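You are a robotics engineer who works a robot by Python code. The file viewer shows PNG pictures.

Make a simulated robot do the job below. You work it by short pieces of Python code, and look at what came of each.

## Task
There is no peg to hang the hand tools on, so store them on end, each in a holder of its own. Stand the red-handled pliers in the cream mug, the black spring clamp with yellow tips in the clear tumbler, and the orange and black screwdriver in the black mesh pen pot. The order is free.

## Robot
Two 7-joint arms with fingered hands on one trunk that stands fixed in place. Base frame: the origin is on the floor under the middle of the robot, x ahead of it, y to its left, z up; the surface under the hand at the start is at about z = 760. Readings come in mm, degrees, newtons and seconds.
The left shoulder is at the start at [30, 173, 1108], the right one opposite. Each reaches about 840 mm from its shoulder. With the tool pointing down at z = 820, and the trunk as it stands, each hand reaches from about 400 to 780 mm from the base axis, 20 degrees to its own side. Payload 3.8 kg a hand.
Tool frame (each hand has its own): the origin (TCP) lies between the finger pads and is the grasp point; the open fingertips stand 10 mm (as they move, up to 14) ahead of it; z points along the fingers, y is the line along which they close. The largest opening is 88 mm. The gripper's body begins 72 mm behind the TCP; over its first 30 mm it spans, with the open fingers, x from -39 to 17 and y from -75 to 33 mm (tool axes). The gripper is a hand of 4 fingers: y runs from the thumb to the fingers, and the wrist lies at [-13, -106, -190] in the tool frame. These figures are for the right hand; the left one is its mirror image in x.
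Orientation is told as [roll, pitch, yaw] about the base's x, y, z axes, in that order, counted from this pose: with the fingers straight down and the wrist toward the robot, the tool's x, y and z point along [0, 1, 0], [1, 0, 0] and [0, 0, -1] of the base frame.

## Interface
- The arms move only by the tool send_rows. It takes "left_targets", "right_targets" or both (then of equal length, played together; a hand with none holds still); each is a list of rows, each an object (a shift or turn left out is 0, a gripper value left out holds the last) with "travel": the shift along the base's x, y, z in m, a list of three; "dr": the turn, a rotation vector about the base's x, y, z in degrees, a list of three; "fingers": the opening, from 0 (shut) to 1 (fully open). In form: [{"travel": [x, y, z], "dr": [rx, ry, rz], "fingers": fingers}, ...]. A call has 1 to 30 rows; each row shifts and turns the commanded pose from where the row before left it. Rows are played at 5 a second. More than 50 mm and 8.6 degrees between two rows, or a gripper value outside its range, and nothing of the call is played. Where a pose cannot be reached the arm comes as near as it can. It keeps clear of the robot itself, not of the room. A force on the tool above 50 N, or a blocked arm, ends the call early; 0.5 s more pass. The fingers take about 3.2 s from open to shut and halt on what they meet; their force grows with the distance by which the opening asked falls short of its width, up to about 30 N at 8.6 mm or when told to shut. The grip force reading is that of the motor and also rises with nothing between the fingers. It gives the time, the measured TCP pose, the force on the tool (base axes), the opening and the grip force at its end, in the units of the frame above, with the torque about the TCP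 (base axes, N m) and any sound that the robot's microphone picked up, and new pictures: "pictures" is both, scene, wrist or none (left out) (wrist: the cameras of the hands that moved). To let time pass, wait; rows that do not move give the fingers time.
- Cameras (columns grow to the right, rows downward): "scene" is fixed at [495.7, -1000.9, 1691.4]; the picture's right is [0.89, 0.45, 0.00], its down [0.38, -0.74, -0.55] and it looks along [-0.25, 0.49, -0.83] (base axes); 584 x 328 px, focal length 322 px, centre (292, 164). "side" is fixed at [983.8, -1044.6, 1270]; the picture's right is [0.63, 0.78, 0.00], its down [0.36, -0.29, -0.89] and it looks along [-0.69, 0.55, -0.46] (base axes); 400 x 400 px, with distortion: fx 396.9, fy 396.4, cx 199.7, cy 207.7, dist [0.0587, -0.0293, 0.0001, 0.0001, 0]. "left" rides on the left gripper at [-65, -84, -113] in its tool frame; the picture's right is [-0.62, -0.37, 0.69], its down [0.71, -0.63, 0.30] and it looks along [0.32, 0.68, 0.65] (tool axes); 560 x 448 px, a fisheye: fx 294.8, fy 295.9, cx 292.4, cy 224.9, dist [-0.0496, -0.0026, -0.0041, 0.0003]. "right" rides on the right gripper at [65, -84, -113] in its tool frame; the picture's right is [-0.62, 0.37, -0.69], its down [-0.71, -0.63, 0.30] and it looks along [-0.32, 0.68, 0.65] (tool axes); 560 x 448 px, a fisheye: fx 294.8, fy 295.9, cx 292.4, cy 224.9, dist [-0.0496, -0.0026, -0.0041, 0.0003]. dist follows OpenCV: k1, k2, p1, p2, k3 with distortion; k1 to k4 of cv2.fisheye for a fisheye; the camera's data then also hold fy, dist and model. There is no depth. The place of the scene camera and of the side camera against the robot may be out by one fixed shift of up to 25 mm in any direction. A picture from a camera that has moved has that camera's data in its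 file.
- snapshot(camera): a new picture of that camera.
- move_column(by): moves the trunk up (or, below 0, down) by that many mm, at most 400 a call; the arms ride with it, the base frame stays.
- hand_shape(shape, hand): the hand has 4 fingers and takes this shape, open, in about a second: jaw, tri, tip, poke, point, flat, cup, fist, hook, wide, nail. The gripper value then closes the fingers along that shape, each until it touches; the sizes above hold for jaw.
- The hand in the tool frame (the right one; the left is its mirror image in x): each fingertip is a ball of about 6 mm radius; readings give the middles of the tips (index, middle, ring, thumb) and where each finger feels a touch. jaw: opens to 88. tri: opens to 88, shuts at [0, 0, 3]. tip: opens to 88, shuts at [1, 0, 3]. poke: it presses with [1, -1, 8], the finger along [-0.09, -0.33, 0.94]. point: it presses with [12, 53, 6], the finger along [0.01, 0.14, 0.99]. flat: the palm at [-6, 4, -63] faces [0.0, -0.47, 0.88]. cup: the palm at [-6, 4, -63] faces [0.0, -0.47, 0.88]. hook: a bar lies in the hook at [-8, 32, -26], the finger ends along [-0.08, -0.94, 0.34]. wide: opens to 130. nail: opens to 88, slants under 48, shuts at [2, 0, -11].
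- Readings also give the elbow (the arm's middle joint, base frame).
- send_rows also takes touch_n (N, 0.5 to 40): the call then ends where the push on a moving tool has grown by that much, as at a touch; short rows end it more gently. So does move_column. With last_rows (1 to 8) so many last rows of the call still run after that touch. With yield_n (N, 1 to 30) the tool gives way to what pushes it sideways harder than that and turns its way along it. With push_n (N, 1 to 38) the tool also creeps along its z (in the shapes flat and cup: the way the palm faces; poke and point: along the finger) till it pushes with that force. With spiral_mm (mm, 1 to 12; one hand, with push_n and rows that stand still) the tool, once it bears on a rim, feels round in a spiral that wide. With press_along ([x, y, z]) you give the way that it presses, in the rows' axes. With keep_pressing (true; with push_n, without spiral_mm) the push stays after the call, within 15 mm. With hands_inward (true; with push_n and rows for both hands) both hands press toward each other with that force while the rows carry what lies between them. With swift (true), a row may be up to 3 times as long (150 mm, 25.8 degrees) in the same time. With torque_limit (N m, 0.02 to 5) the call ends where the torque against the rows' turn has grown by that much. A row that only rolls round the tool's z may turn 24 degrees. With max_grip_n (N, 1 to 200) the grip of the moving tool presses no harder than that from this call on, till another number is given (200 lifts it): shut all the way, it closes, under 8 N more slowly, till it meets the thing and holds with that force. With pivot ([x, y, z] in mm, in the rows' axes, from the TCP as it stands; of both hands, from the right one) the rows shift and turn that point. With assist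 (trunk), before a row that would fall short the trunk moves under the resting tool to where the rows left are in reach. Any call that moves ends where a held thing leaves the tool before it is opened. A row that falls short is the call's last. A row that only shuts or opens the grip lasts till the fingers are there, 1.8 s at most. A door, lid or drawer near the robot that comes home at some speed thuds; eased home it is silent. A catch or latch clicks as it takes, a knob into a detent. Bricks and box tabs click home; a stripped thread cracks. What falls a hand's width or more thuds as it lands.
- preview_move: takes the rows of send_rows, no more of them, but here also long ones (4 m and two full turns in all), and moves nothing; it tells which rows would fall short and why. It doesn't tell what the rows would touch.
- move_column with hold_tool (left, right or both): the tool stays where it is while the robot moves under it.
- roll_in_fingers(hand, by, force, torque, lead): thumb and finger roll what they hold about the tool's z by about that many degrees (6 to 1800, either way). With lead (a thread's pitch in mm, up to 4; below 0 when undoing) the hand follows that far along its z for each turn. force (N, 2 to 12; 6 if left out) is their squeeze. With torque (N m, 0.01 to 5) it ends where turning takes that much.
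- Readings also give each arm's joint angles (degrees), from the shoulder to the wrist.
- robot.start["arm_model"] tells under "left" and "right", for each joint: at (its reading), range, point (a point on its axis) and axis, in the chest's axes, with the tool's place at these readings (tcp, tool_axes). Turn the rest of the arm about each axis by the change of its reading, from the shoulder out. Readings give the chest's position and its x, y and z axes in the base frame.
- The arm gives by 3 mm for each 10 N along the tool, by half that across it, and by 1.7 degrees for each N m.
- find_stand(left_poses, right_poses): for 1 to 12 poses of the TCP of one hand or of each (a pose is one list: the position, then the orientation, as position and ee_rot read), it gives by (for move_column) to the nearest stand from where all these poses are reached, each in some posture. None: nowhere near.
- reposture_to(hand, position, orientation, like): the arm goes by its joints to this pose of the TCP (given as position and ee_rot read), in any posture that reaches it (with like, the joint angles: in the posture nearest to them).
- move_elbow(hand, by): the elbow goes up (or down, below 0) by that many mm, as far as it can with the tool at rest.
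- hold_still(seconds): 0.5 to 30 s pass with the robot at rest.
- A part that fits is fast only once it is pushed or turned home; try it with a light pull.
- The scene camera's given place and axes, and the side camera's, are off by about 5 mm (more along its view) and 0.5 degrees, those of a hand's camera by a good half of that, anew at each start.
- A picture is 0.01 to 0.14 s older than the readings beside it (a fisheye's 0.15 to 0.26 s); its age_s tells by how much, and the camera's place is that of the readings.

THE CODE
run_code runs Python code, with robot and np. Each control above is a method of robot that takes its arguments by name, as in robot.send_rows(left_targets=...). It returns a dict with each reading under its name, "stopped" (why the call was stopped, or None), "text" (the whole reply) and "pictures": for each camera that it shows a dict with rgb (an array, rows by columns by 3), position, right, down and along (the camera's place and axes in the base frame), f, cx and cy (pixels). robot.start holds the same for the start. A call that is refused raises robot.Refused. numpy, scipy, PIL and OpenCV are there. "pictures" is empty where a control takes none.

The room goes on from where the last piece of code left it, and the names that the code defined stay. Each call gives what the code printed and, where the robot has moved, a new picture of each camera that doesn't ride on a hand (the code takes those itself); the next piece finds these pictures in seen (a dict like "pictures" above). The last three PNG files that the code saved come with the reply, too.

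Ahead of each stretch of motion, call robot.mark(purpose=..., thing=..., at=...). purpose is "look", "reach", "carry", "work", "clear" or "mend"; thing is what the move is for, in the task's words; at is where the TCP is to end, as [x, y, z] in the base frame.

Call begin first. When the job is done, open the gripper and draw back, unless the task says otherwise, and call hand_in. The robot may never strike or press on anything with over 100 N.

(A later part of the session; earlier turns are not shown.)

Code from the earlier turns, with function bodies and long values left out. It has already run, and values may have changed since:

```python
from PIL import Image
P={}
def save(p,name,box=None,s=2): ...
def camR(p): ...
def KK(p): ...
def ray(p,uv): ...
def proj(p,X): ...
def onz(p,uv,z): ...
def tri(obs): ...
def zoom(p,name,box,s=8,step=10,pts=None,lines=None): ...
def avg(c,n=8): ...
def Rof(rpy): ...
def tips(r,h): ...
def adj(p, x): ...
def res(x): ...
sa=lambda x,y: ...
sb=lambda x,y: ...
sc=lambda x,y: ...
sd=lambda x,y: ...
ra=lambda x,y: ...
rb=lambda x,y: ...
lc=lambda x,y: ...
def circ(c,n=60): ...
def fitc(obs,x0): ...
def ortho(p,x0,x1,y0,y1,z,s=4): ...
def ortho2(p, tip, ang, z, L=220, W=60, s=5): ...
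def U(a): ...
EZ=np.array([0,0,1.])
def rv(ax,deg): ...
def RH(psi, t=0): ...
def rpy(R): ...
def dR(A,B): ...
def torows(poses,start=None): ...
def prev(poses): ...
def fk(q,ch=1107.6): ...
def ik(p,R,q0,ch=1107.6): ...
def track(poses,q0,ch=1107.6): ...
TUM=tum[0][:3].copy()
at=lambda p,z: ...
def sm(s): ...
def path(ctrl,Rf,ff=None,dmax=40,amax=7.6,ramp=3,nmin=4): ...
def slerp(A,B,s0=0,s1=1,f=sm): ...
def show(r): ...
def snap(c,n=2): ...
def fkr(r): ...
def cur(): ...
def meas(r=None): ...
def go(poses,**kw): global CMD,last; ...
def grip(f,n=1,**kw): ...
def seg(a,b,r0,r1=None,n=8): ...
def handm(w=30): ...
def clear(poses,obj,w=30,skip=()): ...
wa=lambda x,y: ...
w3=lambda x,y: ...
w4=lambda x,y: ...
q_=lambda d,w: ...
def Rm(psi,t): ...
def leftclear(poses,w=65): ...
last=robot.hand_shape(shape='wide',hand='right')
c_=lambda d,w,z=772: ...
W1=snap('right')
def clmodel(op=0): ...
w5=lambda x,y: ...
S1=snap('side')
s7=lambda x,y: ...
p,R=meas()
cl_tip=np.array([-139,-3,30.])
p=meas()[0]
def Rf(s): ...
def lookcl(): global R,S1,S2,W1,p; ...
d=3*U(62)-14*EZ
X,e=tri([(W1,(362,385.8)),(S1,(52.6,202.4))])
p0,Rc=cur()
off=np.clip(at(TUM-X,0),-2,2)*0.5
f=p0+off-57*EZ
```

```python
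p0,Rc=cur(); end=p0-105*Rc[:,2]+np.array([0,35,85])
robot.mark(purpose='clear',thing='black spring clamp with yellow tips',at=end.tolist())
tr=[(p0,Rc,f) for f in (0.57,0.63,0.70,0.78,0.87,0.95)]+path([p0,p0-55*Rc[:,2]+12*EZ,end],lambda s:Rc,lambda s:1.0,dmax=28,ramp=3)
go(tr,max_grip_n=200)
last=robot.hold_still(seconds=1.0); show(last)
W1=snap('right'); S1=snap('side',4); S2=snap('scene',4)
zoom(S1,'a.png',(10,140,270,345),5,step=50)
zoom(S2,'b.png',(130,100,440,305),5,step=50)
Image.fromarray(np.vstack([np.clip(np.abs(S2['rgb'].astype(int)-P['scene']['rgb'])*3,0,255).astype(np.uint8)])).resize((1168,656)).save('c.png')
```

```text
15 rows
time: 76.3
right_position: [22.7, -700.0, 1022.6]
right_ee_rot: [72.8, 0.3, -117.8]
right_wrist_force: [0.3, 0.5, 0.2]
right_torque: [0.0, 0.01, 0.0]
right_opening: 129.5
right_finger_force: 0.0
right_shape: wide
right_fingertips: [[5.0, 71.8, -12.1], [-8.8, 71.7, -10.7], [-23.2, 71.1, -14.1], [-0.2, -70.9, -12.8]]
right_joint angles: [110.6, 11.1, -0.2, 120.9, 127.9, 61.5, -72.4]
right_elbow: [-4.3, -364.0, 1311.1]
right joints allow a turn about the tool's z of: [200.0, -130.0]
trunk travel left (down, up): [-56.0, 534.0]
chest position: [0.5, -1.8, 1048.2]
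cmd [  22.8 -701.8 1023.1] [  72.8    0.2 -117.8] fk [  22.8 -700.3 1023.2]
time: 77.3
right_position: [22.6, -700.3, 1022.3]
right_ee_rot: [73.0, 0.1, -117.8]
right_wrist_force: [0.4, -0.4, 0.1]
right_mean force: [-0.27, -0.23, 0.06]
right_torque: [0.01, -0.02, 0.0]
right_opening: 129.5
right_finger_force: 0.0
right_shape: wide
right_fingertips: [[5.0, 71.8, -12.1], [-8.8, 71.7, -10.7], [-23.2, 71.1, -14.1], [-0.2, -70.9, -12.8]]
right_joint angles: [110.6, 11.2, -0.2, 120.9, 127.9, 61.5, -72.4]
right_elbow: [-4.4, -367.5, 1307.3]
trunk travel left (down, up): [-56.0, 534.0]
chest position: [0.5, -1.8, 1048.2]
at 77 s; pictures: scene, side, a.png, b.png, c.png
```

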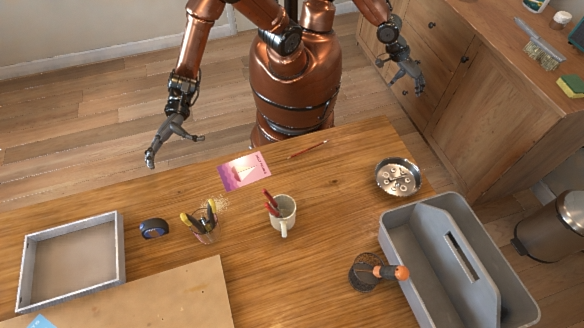

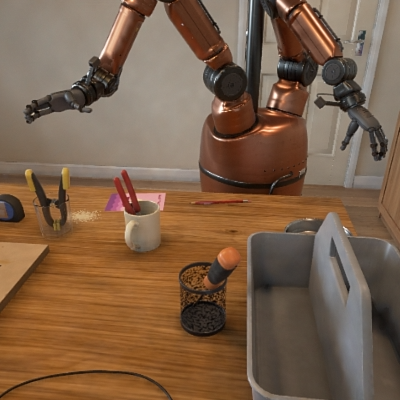

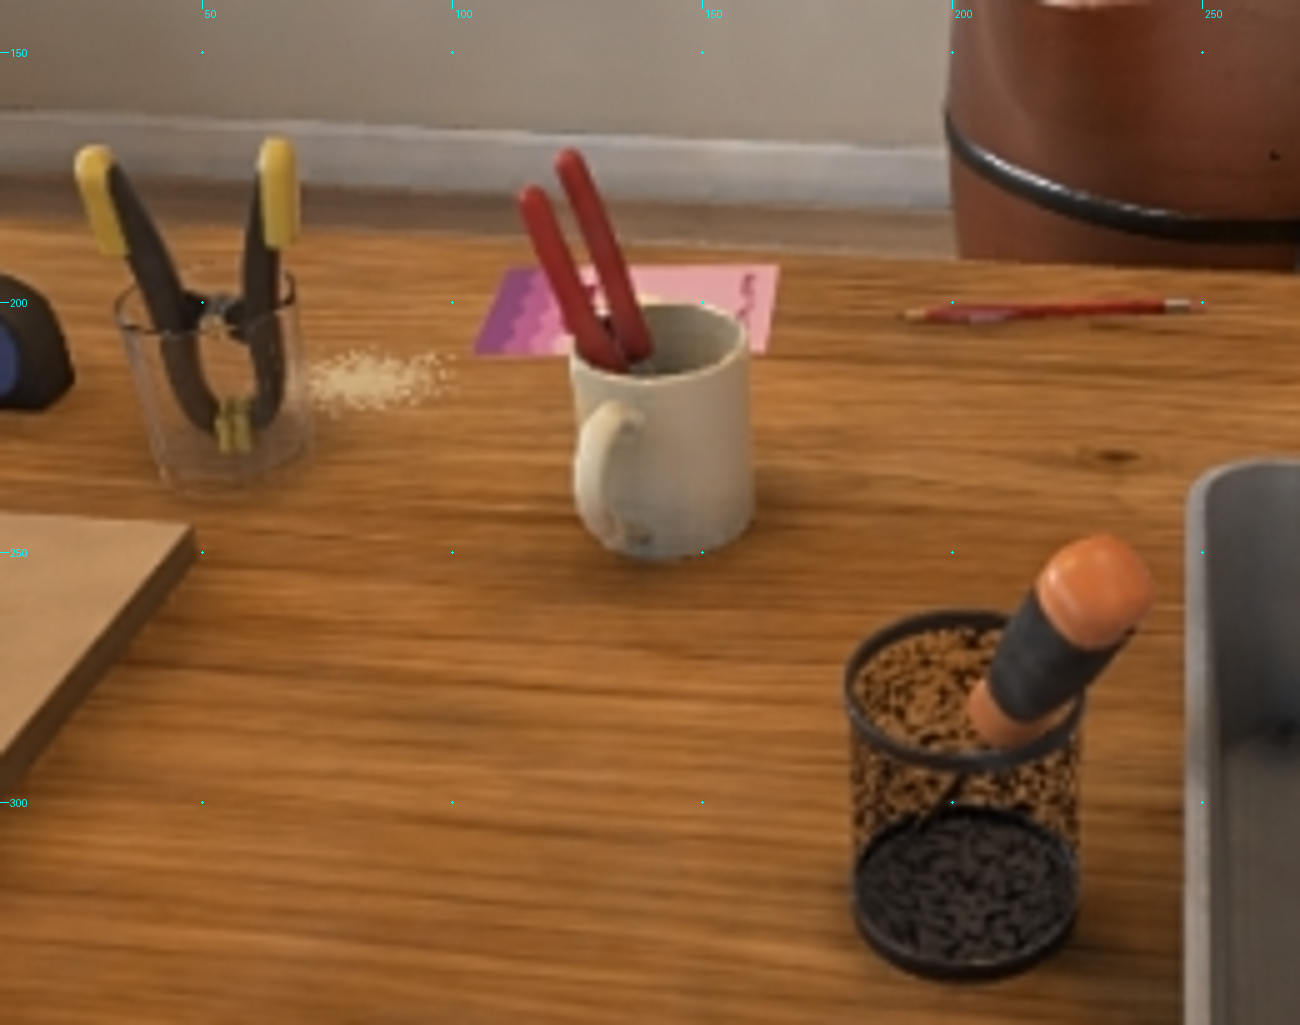

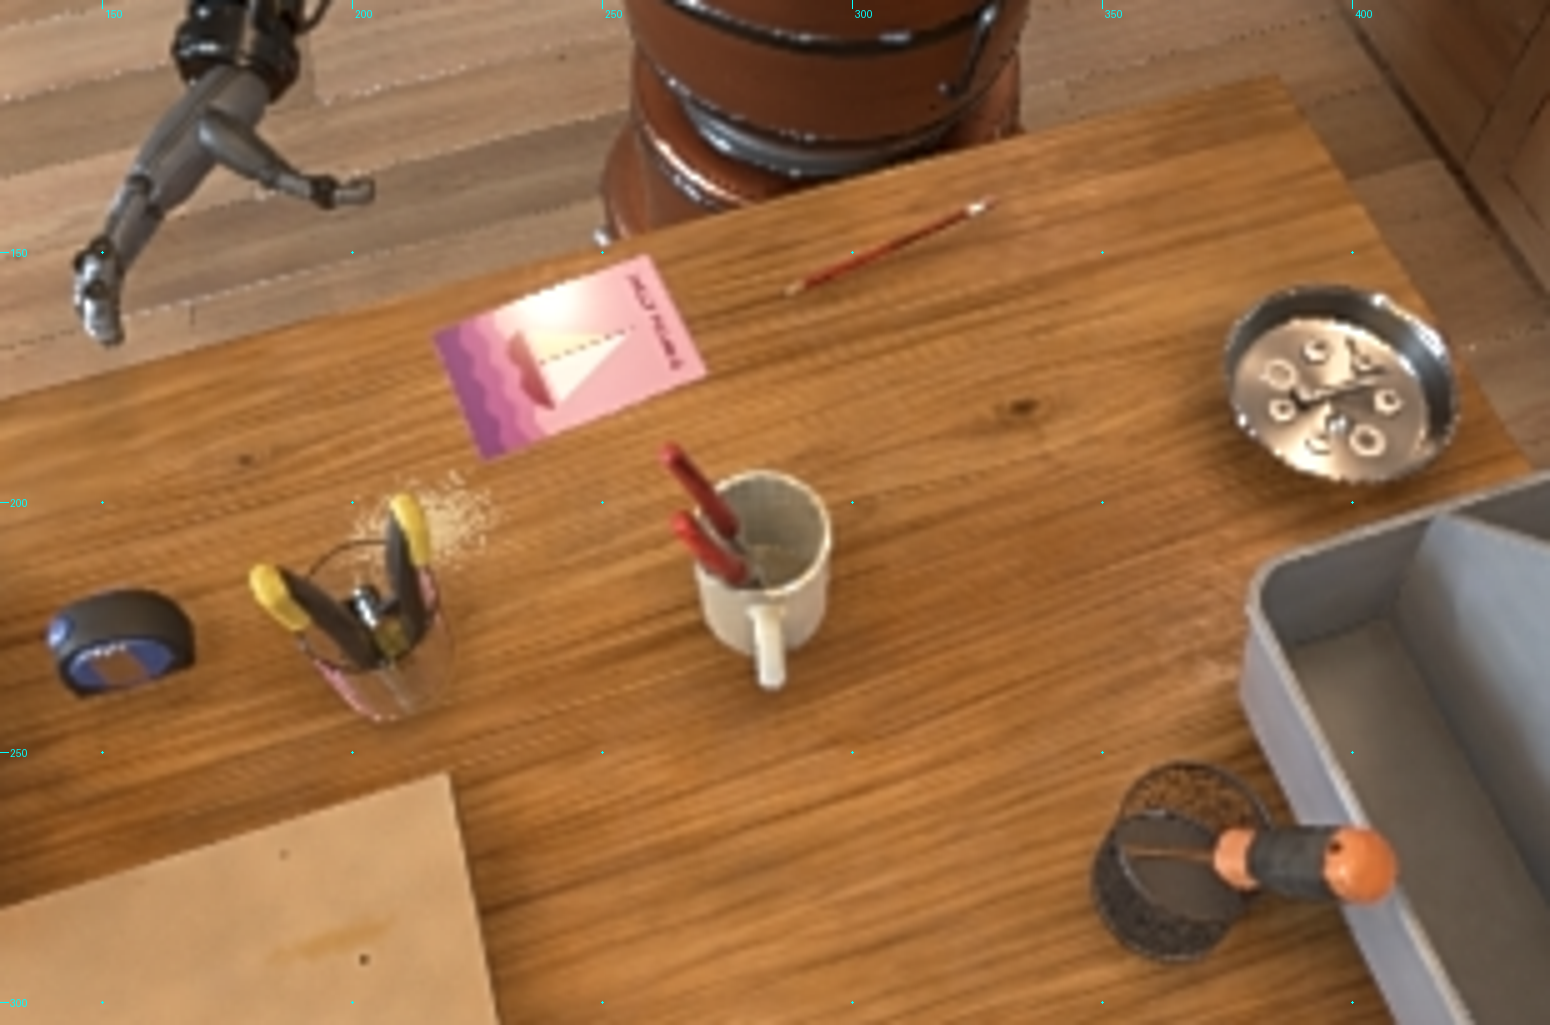

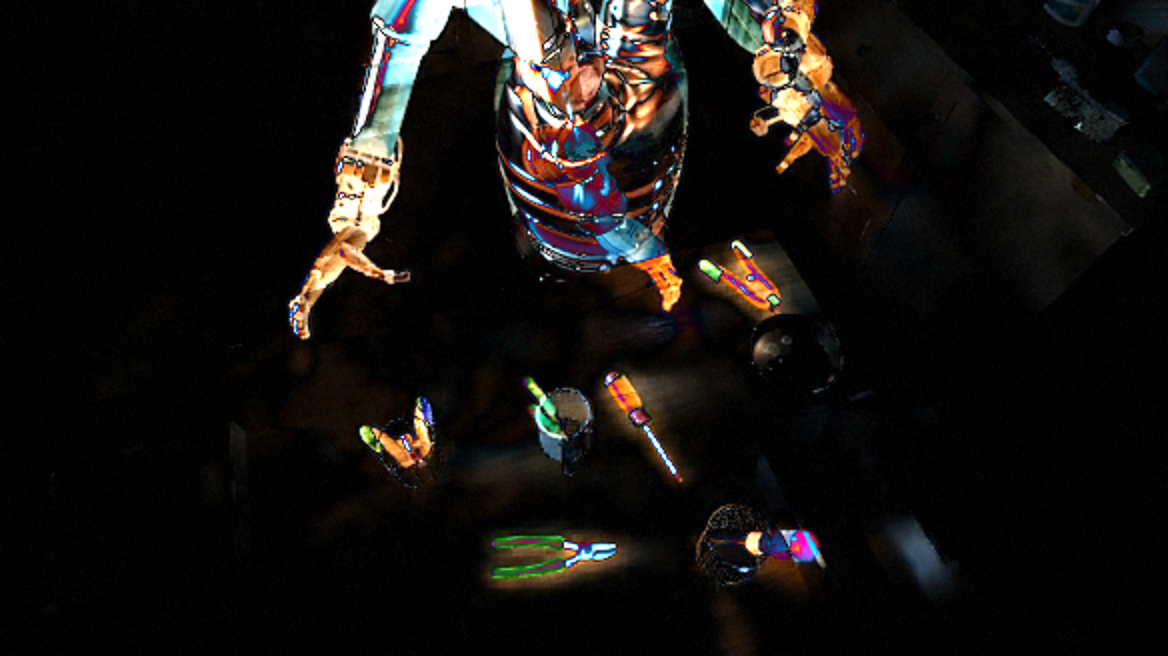

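Request:
hand_in()

```text
Handed in.
```

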